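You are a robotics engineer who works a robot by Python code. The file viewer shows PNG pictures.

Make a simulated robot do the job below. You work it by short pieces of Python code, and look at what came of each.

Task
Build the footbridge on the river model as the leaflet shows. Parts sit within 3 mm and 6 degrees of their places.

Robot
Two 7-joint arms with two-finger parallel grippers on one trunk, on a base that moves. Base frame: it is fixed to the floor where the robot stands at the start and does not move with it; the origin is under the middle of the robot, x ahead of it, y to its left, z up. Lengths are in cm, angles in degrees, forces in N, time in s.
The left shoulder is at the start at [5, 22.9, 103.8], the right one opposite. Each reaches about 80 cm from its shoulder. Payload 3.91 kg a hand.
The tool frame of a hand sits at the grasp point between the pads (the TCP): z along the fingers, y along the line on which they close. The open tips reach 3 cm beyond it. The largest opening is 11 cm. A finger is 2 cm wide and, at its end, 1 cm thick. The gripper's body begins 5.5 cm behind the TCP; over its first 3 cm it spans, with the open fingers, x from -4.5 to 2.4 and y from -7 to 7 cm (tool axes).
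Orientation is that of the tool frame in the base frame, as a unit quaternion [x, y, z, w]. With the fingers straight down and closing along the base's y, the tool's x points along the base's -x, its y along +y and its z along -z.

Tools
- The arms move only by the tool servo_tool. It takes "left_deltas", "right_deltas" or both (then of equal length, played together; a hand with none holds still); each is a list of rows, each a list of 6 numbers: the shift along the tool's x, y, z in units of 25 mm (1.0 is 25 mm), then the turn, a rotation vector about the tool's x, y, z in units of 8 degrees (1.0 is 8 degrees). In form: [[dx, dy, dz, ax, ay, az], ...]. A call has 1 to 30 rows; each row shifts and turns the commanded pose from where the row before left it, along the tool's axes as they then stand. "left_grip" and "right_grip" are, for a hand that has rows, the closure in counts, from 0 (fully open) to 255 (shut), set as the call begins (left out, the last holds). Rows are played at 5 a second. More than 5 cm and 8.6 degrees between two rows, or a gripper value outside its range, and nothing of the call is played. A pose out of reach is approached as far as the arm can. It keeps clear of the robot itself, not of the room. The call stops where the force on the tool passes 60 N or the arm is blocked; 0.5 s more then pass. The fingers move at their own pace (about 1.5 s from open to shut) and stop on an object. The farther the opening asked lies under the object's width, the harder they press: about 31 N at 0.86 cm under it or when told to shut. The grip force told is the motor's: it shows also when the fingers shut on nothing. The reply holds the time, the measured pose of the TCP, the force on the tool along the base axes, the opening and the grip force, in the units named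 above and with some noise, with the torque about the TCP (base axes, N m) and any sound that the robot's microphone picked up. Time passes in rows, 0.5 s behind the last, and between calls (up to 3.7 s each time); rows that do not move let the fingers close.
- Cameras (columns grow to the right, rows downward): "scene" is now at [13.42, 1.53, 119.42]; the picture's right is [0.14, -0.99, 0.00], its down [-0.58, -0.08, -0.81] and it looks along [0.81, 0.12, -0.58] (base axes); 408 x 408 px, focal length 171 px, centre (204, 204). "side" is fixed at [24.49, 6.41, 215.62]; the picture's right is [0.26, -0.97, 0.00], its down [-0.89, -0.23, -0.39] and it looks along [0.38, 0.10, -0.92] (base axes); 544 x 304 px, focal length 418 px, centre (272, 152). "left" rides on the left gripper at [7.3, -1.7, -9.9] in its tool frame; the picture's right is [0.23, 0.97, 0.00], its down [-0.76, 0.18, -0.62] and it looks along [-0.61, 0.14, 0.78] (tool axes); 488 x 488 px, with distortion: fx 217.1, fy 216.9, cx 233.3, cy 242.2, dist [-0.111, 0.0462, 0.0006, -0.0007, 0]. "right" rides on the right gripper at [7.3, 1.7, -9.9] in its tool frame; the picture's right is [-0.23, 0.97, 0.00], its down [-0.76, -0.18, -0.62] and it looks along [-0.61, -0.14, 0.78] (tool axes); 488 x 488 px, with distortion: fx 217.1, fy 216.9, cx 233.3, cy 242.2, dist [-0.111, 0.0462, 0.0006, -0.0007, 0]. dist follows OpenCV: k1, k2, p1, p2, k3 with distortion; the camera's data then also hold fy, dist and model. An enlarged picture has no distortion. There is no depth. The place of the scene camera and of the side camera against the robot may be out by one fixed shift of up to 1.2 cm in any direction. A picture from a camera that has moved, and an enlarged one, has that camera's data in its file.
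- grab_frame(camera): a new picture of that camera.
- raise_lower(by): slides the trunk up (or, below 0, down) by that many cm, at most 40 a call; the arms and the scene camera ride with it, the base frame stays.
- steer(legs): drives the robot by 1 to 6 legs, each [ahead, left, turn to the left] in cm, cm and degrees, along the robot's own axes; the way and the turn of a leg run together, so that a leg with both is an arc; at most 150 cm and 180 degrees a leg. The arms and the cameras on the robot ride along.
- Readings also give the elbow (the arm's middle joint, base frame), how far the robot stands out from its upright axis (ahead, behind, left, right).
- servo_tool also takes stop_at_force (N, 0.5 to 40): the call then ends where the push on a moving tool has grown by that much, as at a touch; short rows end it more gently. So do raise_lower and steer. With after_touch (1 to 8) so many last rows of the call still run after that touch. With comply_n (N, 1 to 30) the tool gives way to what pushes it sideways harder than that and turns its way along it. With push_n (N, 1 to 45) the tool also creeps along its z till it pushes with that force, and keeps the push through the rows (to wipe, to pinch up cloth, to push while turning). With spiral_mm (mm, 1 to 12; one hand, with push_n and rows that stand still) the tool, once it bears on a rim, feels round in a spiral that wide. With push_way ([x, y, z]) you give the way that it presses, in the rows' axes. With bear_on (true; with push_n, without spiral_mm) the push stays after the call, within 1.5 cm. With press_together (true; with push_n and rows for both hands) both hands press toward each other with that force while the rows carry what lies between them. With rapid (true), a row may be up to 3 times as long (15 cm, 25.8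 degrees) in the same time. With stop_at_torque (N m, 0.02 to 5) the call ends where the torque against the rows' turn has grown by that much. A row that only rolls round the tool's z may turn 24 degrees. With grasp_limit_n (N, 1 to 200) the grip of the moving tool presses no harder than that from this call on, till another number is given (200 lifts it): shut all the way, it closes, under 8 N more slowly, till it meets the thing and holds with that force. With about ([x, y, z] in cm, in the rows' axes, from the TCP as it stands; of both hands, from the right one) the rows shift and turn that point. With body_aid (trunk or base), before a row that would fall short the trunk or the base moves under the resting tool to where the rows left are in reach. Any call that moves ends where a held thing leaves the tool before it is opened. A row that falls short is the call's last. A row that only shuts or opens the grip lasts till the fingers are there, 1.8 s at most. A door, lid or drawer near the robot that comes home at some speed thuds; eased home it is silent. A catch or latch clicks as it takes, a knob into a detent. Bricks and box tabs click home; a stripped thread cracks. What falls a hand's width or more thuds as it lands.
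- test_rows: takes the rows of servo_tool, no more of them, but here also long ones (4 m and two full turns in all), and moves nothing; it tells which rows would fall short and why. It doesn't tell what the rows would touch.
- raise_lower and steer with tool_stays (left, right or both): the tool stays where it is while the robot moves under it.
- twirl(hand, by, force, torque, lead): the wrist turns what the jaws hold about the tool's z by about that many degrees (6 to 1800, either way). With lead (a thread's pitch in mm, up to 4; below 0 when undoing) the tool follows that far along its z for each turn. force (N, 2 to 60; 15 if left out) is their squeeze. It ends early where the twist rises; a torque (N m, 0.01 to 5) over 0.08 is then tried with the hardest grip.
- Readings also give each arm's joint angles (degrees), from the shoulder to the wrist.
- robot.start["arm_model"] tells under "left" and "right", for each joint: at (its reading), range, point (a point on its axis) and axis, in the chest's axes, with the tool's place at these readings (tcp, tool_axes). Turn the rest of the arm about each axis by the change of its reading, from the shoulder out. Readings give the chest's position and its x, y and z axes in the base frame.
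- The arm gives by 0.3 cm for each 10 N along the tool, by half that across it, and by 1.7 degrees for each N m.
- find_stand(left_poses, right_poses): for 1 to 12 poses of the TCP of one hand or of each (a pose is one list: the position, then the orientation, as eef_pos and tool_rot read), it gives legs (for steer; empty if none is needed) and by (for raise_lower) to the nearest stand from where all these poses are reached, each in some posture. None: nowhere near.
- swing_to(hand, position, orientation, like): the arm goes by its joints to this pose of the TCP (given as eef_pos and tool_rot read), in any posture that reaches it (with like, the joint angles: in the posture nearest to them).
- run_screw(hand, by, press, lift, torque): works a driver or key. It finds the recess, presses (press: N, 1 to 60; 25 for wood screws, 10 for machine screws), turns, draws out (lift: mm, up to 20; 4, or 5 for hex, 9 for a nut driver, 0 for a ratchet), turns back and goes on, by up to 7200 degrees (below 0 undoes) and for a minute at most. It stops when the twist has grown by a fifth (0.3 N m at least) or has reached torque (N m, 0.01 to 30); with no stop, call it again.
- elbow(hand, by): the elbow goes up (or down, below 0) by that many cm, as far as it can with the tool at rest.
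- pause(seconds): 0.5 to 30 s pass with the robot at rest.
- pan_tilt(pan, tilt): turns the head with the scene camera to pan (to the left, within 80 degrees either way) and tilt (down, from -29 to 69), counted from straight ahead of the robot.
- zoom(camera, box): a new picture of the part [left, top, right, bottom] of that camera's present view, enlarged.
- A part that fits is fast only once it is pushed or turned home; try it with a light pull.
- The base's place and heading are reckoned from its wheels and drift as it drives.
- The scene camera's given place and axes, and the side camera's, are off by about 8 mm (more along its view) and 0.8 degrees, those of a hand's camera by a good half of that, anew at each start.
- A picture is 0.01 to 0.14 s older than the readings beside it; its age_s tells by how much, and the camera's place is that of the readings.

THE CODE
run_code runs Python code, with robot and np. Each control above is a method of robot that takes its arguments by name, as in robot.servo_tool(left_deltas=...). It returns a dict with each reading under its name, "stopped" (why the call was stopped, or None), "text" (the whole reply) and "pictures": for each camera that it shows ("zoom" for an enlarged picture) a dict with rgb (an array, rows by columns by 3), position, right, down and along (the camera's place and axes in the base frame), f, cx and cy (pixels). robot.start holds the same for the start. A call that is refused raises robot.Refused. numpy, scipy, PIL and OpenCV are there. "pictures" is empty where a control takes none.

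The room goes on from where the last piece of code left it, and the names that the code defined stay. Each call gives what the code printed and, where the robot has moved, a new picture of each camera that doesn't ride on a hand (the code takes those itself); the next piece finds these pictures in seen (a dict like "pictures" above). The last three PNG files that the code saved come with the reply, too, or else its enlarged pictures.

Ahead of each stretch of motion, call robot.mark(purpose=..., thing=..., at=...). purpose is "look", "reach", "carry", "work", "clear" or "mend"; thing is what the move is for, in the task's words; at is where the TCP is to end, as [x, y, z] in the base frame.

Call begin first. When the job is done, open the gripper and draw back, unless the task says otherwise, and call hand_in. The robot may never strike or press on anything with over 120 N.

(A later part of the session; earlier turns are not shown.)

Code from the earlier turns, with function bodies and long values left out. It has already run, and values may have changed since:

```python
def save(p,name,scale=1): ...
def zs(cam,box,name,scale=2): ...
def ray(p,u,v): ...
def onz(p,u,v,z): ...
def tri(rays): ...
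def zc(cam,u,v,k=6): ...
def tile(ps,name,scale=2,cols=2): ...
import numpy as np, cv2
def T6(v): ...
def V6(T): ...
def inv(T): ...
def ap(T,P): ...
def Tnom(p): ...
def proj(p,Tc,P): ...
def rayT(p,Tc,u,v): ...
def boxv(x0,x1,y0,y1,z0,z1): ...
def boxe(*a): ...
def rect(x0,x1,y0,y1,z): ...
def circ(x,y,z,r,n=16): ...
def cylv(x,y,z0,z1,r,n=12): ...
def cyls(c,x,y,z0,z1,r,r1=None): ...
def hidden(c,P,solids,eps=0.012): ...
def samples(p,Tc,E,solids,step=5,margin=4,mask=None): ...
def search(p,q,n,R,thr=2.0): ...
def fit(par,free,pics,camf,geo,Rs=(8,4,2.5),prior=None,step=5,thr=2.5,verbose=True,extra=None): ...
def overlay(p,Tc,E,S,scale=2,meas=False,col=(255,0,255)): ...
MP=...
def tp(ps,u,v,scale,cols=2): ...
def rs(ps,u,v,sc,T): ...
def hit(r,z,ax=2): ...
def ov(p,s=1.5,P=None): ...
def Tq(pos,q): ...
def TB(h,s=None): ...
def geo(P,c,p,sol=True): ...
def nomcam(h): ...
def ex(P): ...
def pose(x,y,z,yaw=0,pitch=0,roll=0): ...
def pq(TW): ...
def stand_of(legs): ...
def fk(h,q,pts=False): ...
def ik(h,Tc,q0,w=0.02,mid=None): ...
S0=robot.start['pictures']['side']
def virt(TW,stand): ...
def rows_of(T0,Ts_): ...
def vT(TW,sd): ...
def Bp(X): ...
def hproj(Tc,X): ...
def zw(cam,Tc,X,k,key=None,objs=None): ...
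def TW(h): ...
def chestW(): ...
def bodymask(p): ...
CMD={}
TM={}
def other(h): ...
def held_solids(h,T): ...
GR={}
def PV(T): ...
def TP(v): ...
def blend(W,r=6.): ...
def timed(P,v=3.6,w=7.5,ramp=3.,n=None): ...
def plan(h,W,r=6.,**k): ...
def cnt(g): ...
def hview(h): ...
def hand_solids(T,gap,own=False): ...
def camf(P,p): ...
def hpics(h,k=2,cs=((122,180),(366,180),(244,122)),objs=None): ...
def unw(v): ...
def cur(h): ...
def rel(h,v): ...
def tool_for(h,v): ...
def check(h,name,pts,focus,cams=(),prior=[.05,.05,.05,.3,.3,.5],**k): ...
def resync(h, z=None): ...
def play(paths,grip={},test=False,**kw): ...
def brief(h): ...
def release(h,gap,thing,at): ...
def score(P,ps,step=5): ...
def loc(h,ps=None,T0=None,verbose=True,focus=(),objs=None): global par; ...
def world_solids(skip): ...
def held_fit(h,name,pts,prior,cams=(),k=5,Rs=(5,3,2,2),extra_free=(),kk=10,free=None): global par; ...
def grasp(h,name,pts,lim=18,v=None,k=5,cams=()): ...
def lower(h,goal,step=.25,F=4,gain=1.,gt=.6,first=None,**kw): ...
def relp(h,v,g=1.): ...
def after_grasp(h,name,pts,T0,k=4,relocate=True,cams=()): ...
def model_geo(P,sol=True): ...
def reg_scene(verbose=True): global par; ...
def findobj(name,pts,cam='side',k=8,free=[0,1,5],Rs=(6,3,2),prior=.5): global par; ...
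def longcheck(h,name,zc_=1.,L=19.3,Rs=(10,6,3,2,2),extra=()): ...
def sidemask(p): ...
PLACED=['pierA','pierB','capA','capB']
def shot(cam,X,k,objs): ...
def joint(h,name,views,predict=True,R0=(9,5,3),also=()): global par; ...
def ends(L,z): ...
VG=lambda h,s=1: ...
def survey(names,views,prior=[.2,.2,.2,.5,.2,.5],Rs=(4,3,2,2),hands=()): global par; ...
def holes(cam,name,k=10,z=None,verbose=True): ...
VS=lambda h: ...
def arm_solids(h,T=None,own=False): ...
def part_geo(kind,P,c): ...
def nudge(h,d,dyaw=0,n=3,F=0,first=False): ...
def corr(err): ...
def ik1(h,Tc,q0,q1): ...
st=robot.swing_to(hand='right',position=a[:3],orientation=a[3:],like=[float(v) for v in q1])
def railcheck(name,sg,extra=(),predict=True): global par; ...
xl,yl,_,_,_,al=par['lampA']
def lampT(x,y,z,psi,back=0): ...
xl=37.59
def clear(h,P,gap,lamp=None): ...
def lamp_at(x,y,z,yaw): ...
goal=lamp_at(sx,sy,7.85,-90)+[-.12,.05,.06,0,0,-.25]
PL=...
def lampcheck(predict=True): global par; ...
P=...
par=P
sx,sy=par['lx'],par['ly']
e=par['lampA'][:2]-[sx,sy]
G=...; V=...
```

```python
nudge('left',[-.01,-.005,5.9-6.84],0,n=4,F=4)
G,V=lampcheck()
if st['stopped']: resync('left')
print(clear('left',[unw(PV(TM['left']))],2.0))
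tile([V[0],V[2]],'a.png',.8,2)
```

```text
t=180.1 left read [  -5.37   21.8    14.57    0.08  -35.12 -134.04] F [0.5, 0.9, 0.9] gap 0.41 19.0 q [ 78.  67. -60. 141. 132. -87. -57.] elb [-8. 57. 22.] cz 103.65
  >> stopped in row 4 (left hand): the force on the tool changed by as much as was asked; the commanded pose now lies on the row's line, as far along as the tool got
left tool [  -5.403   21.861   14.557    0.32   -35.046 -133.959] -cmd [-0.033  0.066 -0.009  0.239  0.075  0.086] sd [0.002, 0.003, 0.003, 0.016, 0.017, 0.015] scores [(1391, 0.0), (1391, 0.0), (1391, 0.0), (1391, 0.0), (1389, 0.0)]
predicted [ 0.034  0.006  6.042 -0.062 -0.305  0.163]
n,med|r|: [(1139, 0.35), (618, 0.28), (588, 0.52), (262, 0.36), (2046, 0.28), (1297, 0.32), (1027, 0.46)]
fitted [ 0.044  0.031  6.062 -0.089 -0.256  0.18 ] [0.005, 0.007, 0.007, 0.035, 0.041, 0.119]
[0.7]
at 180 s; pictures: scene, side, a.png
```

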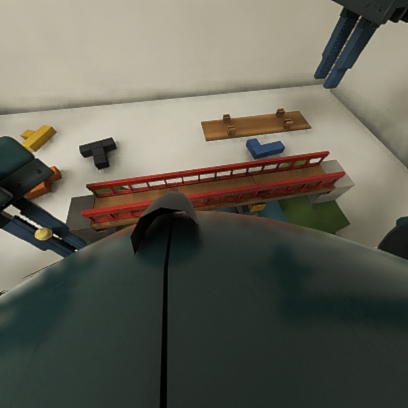

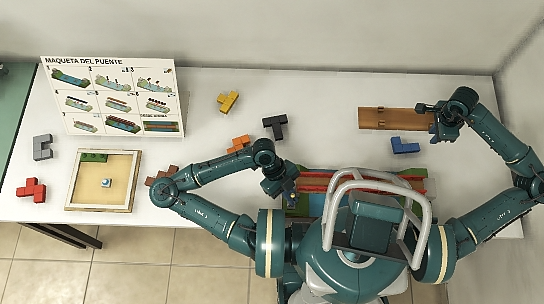

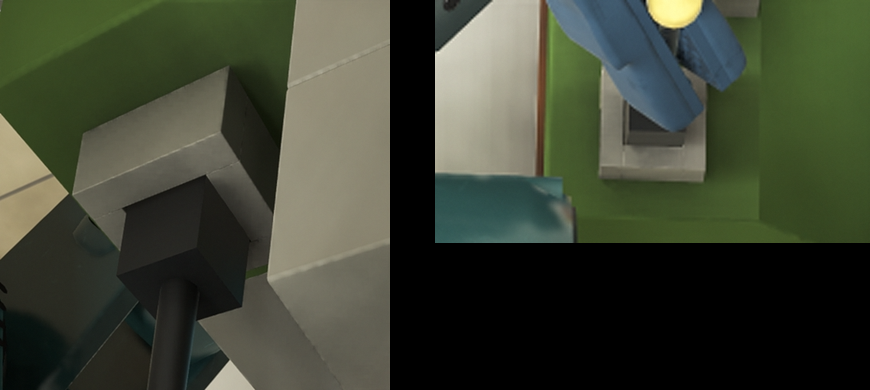

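```python
back=lambda b:unw(PV(CMD['left']@T6([0,0,-b,0,0,0])))
end=back(9)+[5,9,3,0,0,0]
release('left',1.8,'lamp',end);PLACED.append('lampA')
PL=plan('left',[back(9),end],r=[3],v=2.2);print(clear('left',PL,1.8))
play({'left':PL})
par['lampA'][2]=5.96
V=survey(['lampA'],[('left',(sx,sy,8),8),('left',(sx,sy,13),5),('side',(sx,sy,11),16),('scene',(sx,sy,15),8)],prior=[.1,.1,.2,1,1,1],hands=['left'],Rs=(6,4,2,2))
V2=survey(['railA','railB','slabA','slabB','slabC'],[('scene',(0,y,12),6) for y in (17,-17,-5)]+[('side',(0,15,12),8),('side',(0,-18,12),8),('left',(0,16,11),6),('left',(2,0,10),6)],prior=[.2,.2,.1,.3,1,.5],hands=['left'])
tile([ov(V[0],1),ov(V[2],1),hview('left')],'a.png',1,3)
```

```text
t=180.7 left read [  -5.31   21.66   14.65    0.08  -35.12 -134.04] F [0.1, 0.1, -0.1] gap 1.84 0.1 q [ 78.  67. -60. 141. 132. -87. -57.] elb [-8. 57. 22.] cz 103.65
  >> left_mean force: [0.22, 0.58, 0.29]
  >> right_mean force: [-0.32, 0.25, -0.36]
[ 0.9  1.1  1.4  2.6  4.5  6.4  8.2  9.9 11.3 12.5 13.3 13.6]
t=183.4 left read [   3.23   34.58   24.96    0.08  -35.12 -134.04] F [0.0, 0.4, 0.5] gap 1.84 0.0 q [  94.   72.  -63.  109.  142. -115.  -75.] elb [-10.  58.  25.] cz 103.63
n,med|r|: [(864, 0.38), (728, 0.31), (884, 0.49), (261, 0.36), (1186, 0.14), (1505, 0.2), (1074, 0.13), (93, 0.28), (111, 0.29), (1526, 0.3), (1383, 0.31)]
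side shift [-0.001  0.001]
lampA [ -6.018  21.162   5.99   -0.206  -0.35  -89.614]
n,med|r|: [(1372, 0.14), (1621, 0.22), (1792, 0.19), (1734, 0.32), (635, 0.27), (1593, 0.29), (2376, 0.3), (1297, 0.14), (1519, 0.18), (1077, 0.13), (95, 0.28), (112, 0.42), (1520, 0.28), (1375, 0.3)]
side shift [ 0.005 -0.004]
railA [ 2.259 -0.01  11.23  -0.024  0.005  0.043]
railB [-2.291 -0.027 11.244 -0.018  0.003 -0.032]
slabA [-0.024 13.33   9.682 -0.084 -0.034  0.123]
slabB [-0.036 -0.072  9.694 -0.046  0.143  0.104]
slabC [ -0.042 -13.393   9.702  -0.053   0.172  -0.135]
at 183 s; pictures: scene, side, a.png
```

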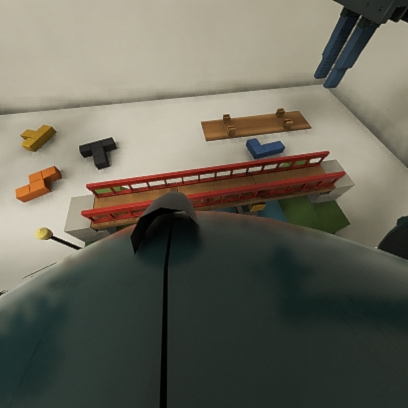

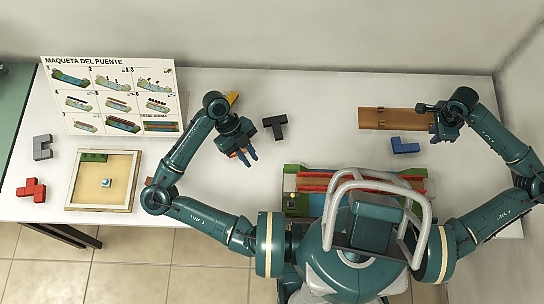

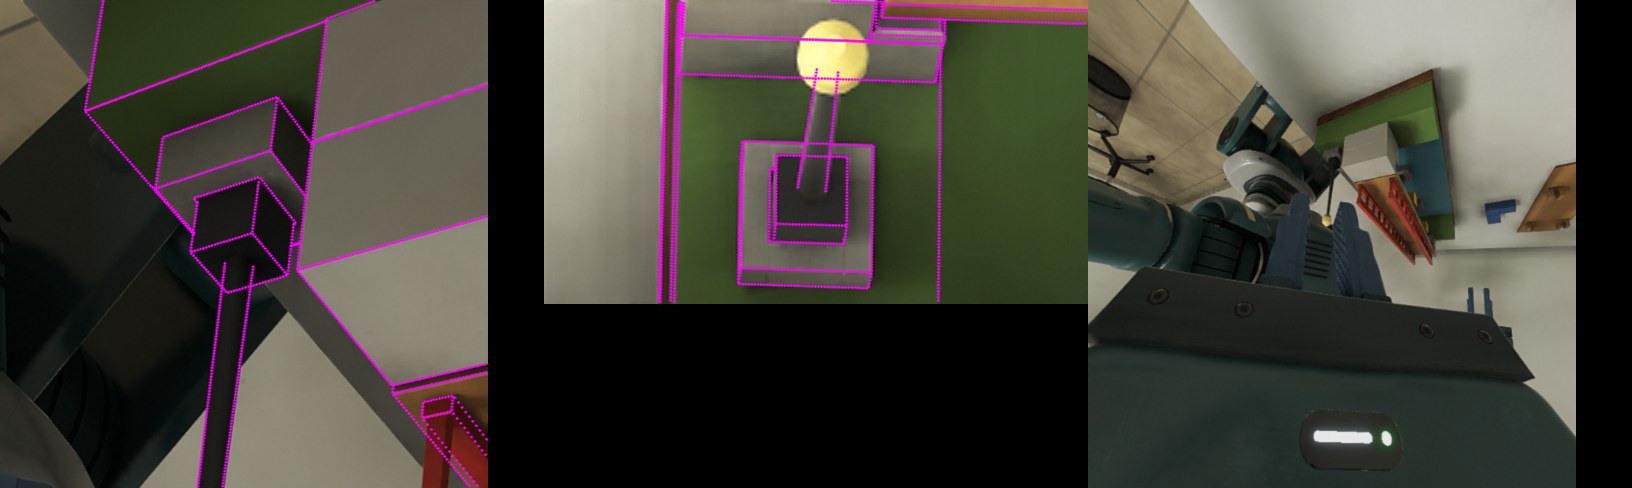

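```python
robot.mark(purpose='clear',thing='footbridge',at=Bp(cur('left')))
play({'left':[cur('left')],'right':[cur('right')]},grip={'left':11,'right':11})
now=robot.grab_frame(camera='side')['pictures']['side']
mix={'rgb':(now['rgb'].astype(float)+S0['rgb'])/2}
tile([mix],'a.png',2.4,1)
q=shot('left',(0,10,9),2.6,['model']);q['rgb']=q['rgb'][::-1,::-1].copy()
tile([q,zc('scene',195,200,1.2)],'b.png',1.4,2)
```

```text
t=185.0 left read [   3.17   34.62   24.94    0.08  -35.12 -134.04] F [-0.1, 0.2, -0.1] gap 10.98 0.0 q [  94.   72.  -62.  109.  142. -115.  -75.] elb [-10.  58.  25.] cz 103.63
  >> left_mean force: [0.06, -0.15, -0.13]
  >> right_mean force: [-0.16, 0.02, 0.06]
t=185.0 right read [ 12.97 -21.03  23.01   0.16  -0.02 -90.18] F [-0.3, -0.2, -0.2] gap 11.0 0.0 q [116.  59. -87. 108. -69. 109. -37.] elb [ -5. -42.  32.] cz 103.63
  >> left_mean force: [0.06, -0.15, -0.13]
  >> right_mean force: [-0.16, 0.02, 0.06]
at 185 s; pictures: scene, side, a.png, b.png
```

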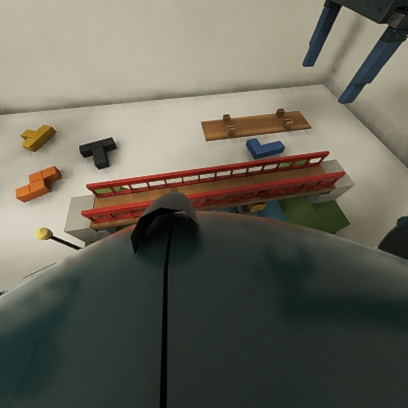

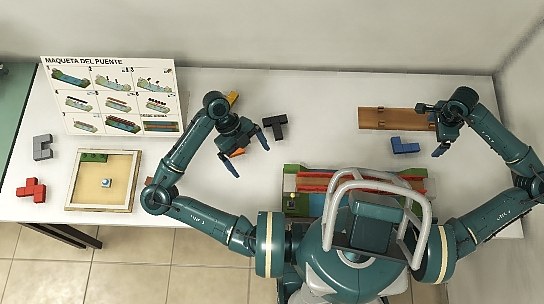

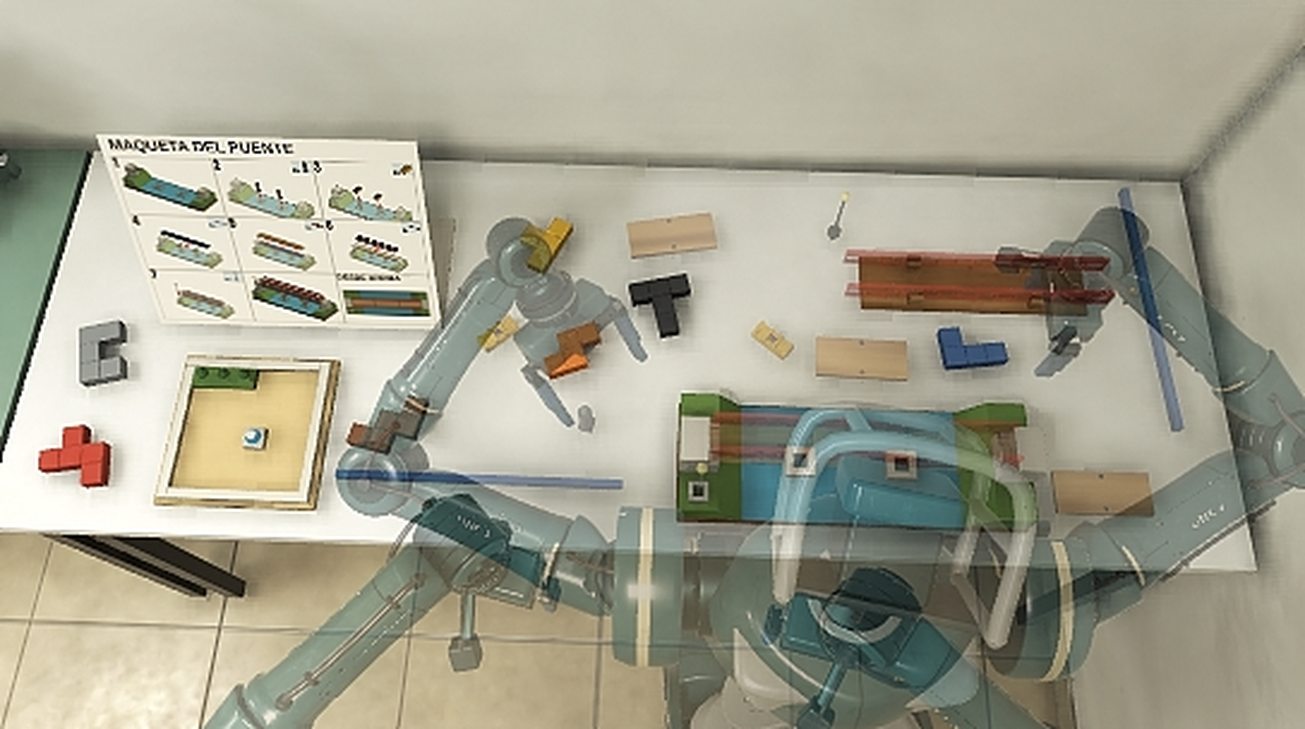

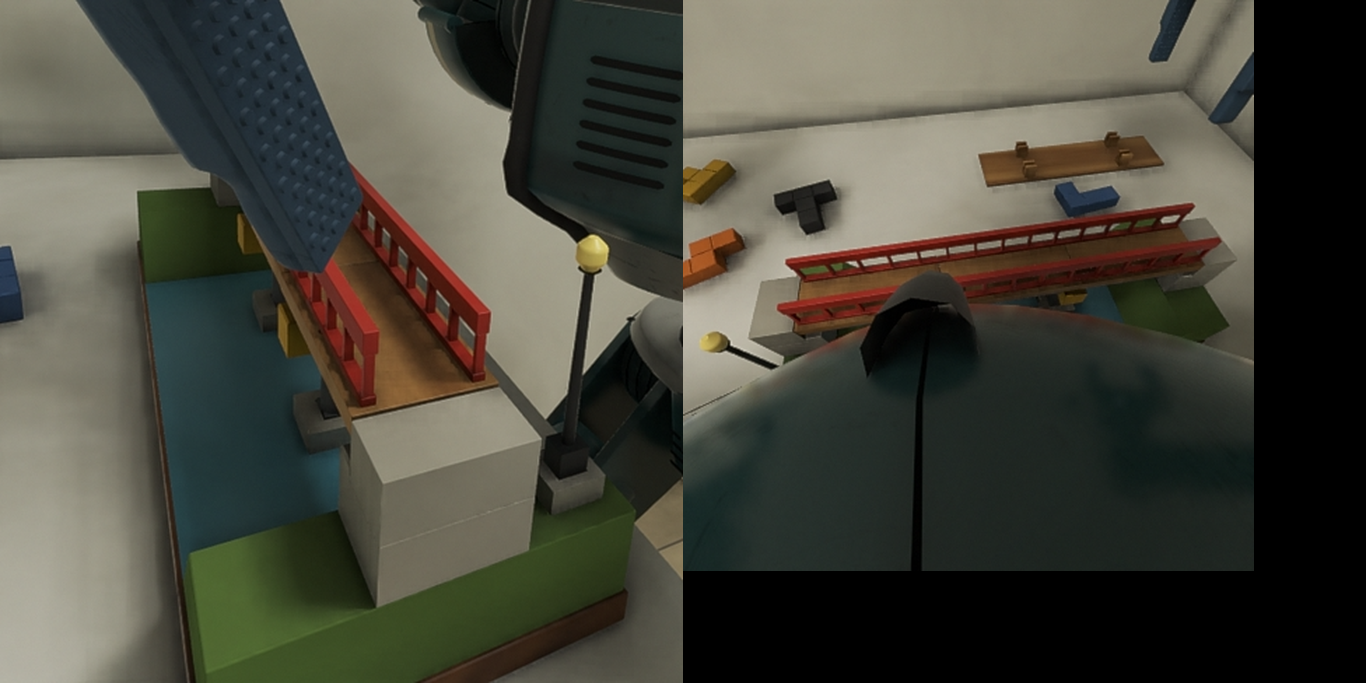

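Request:
hand_in()

```text
Handed in.
```

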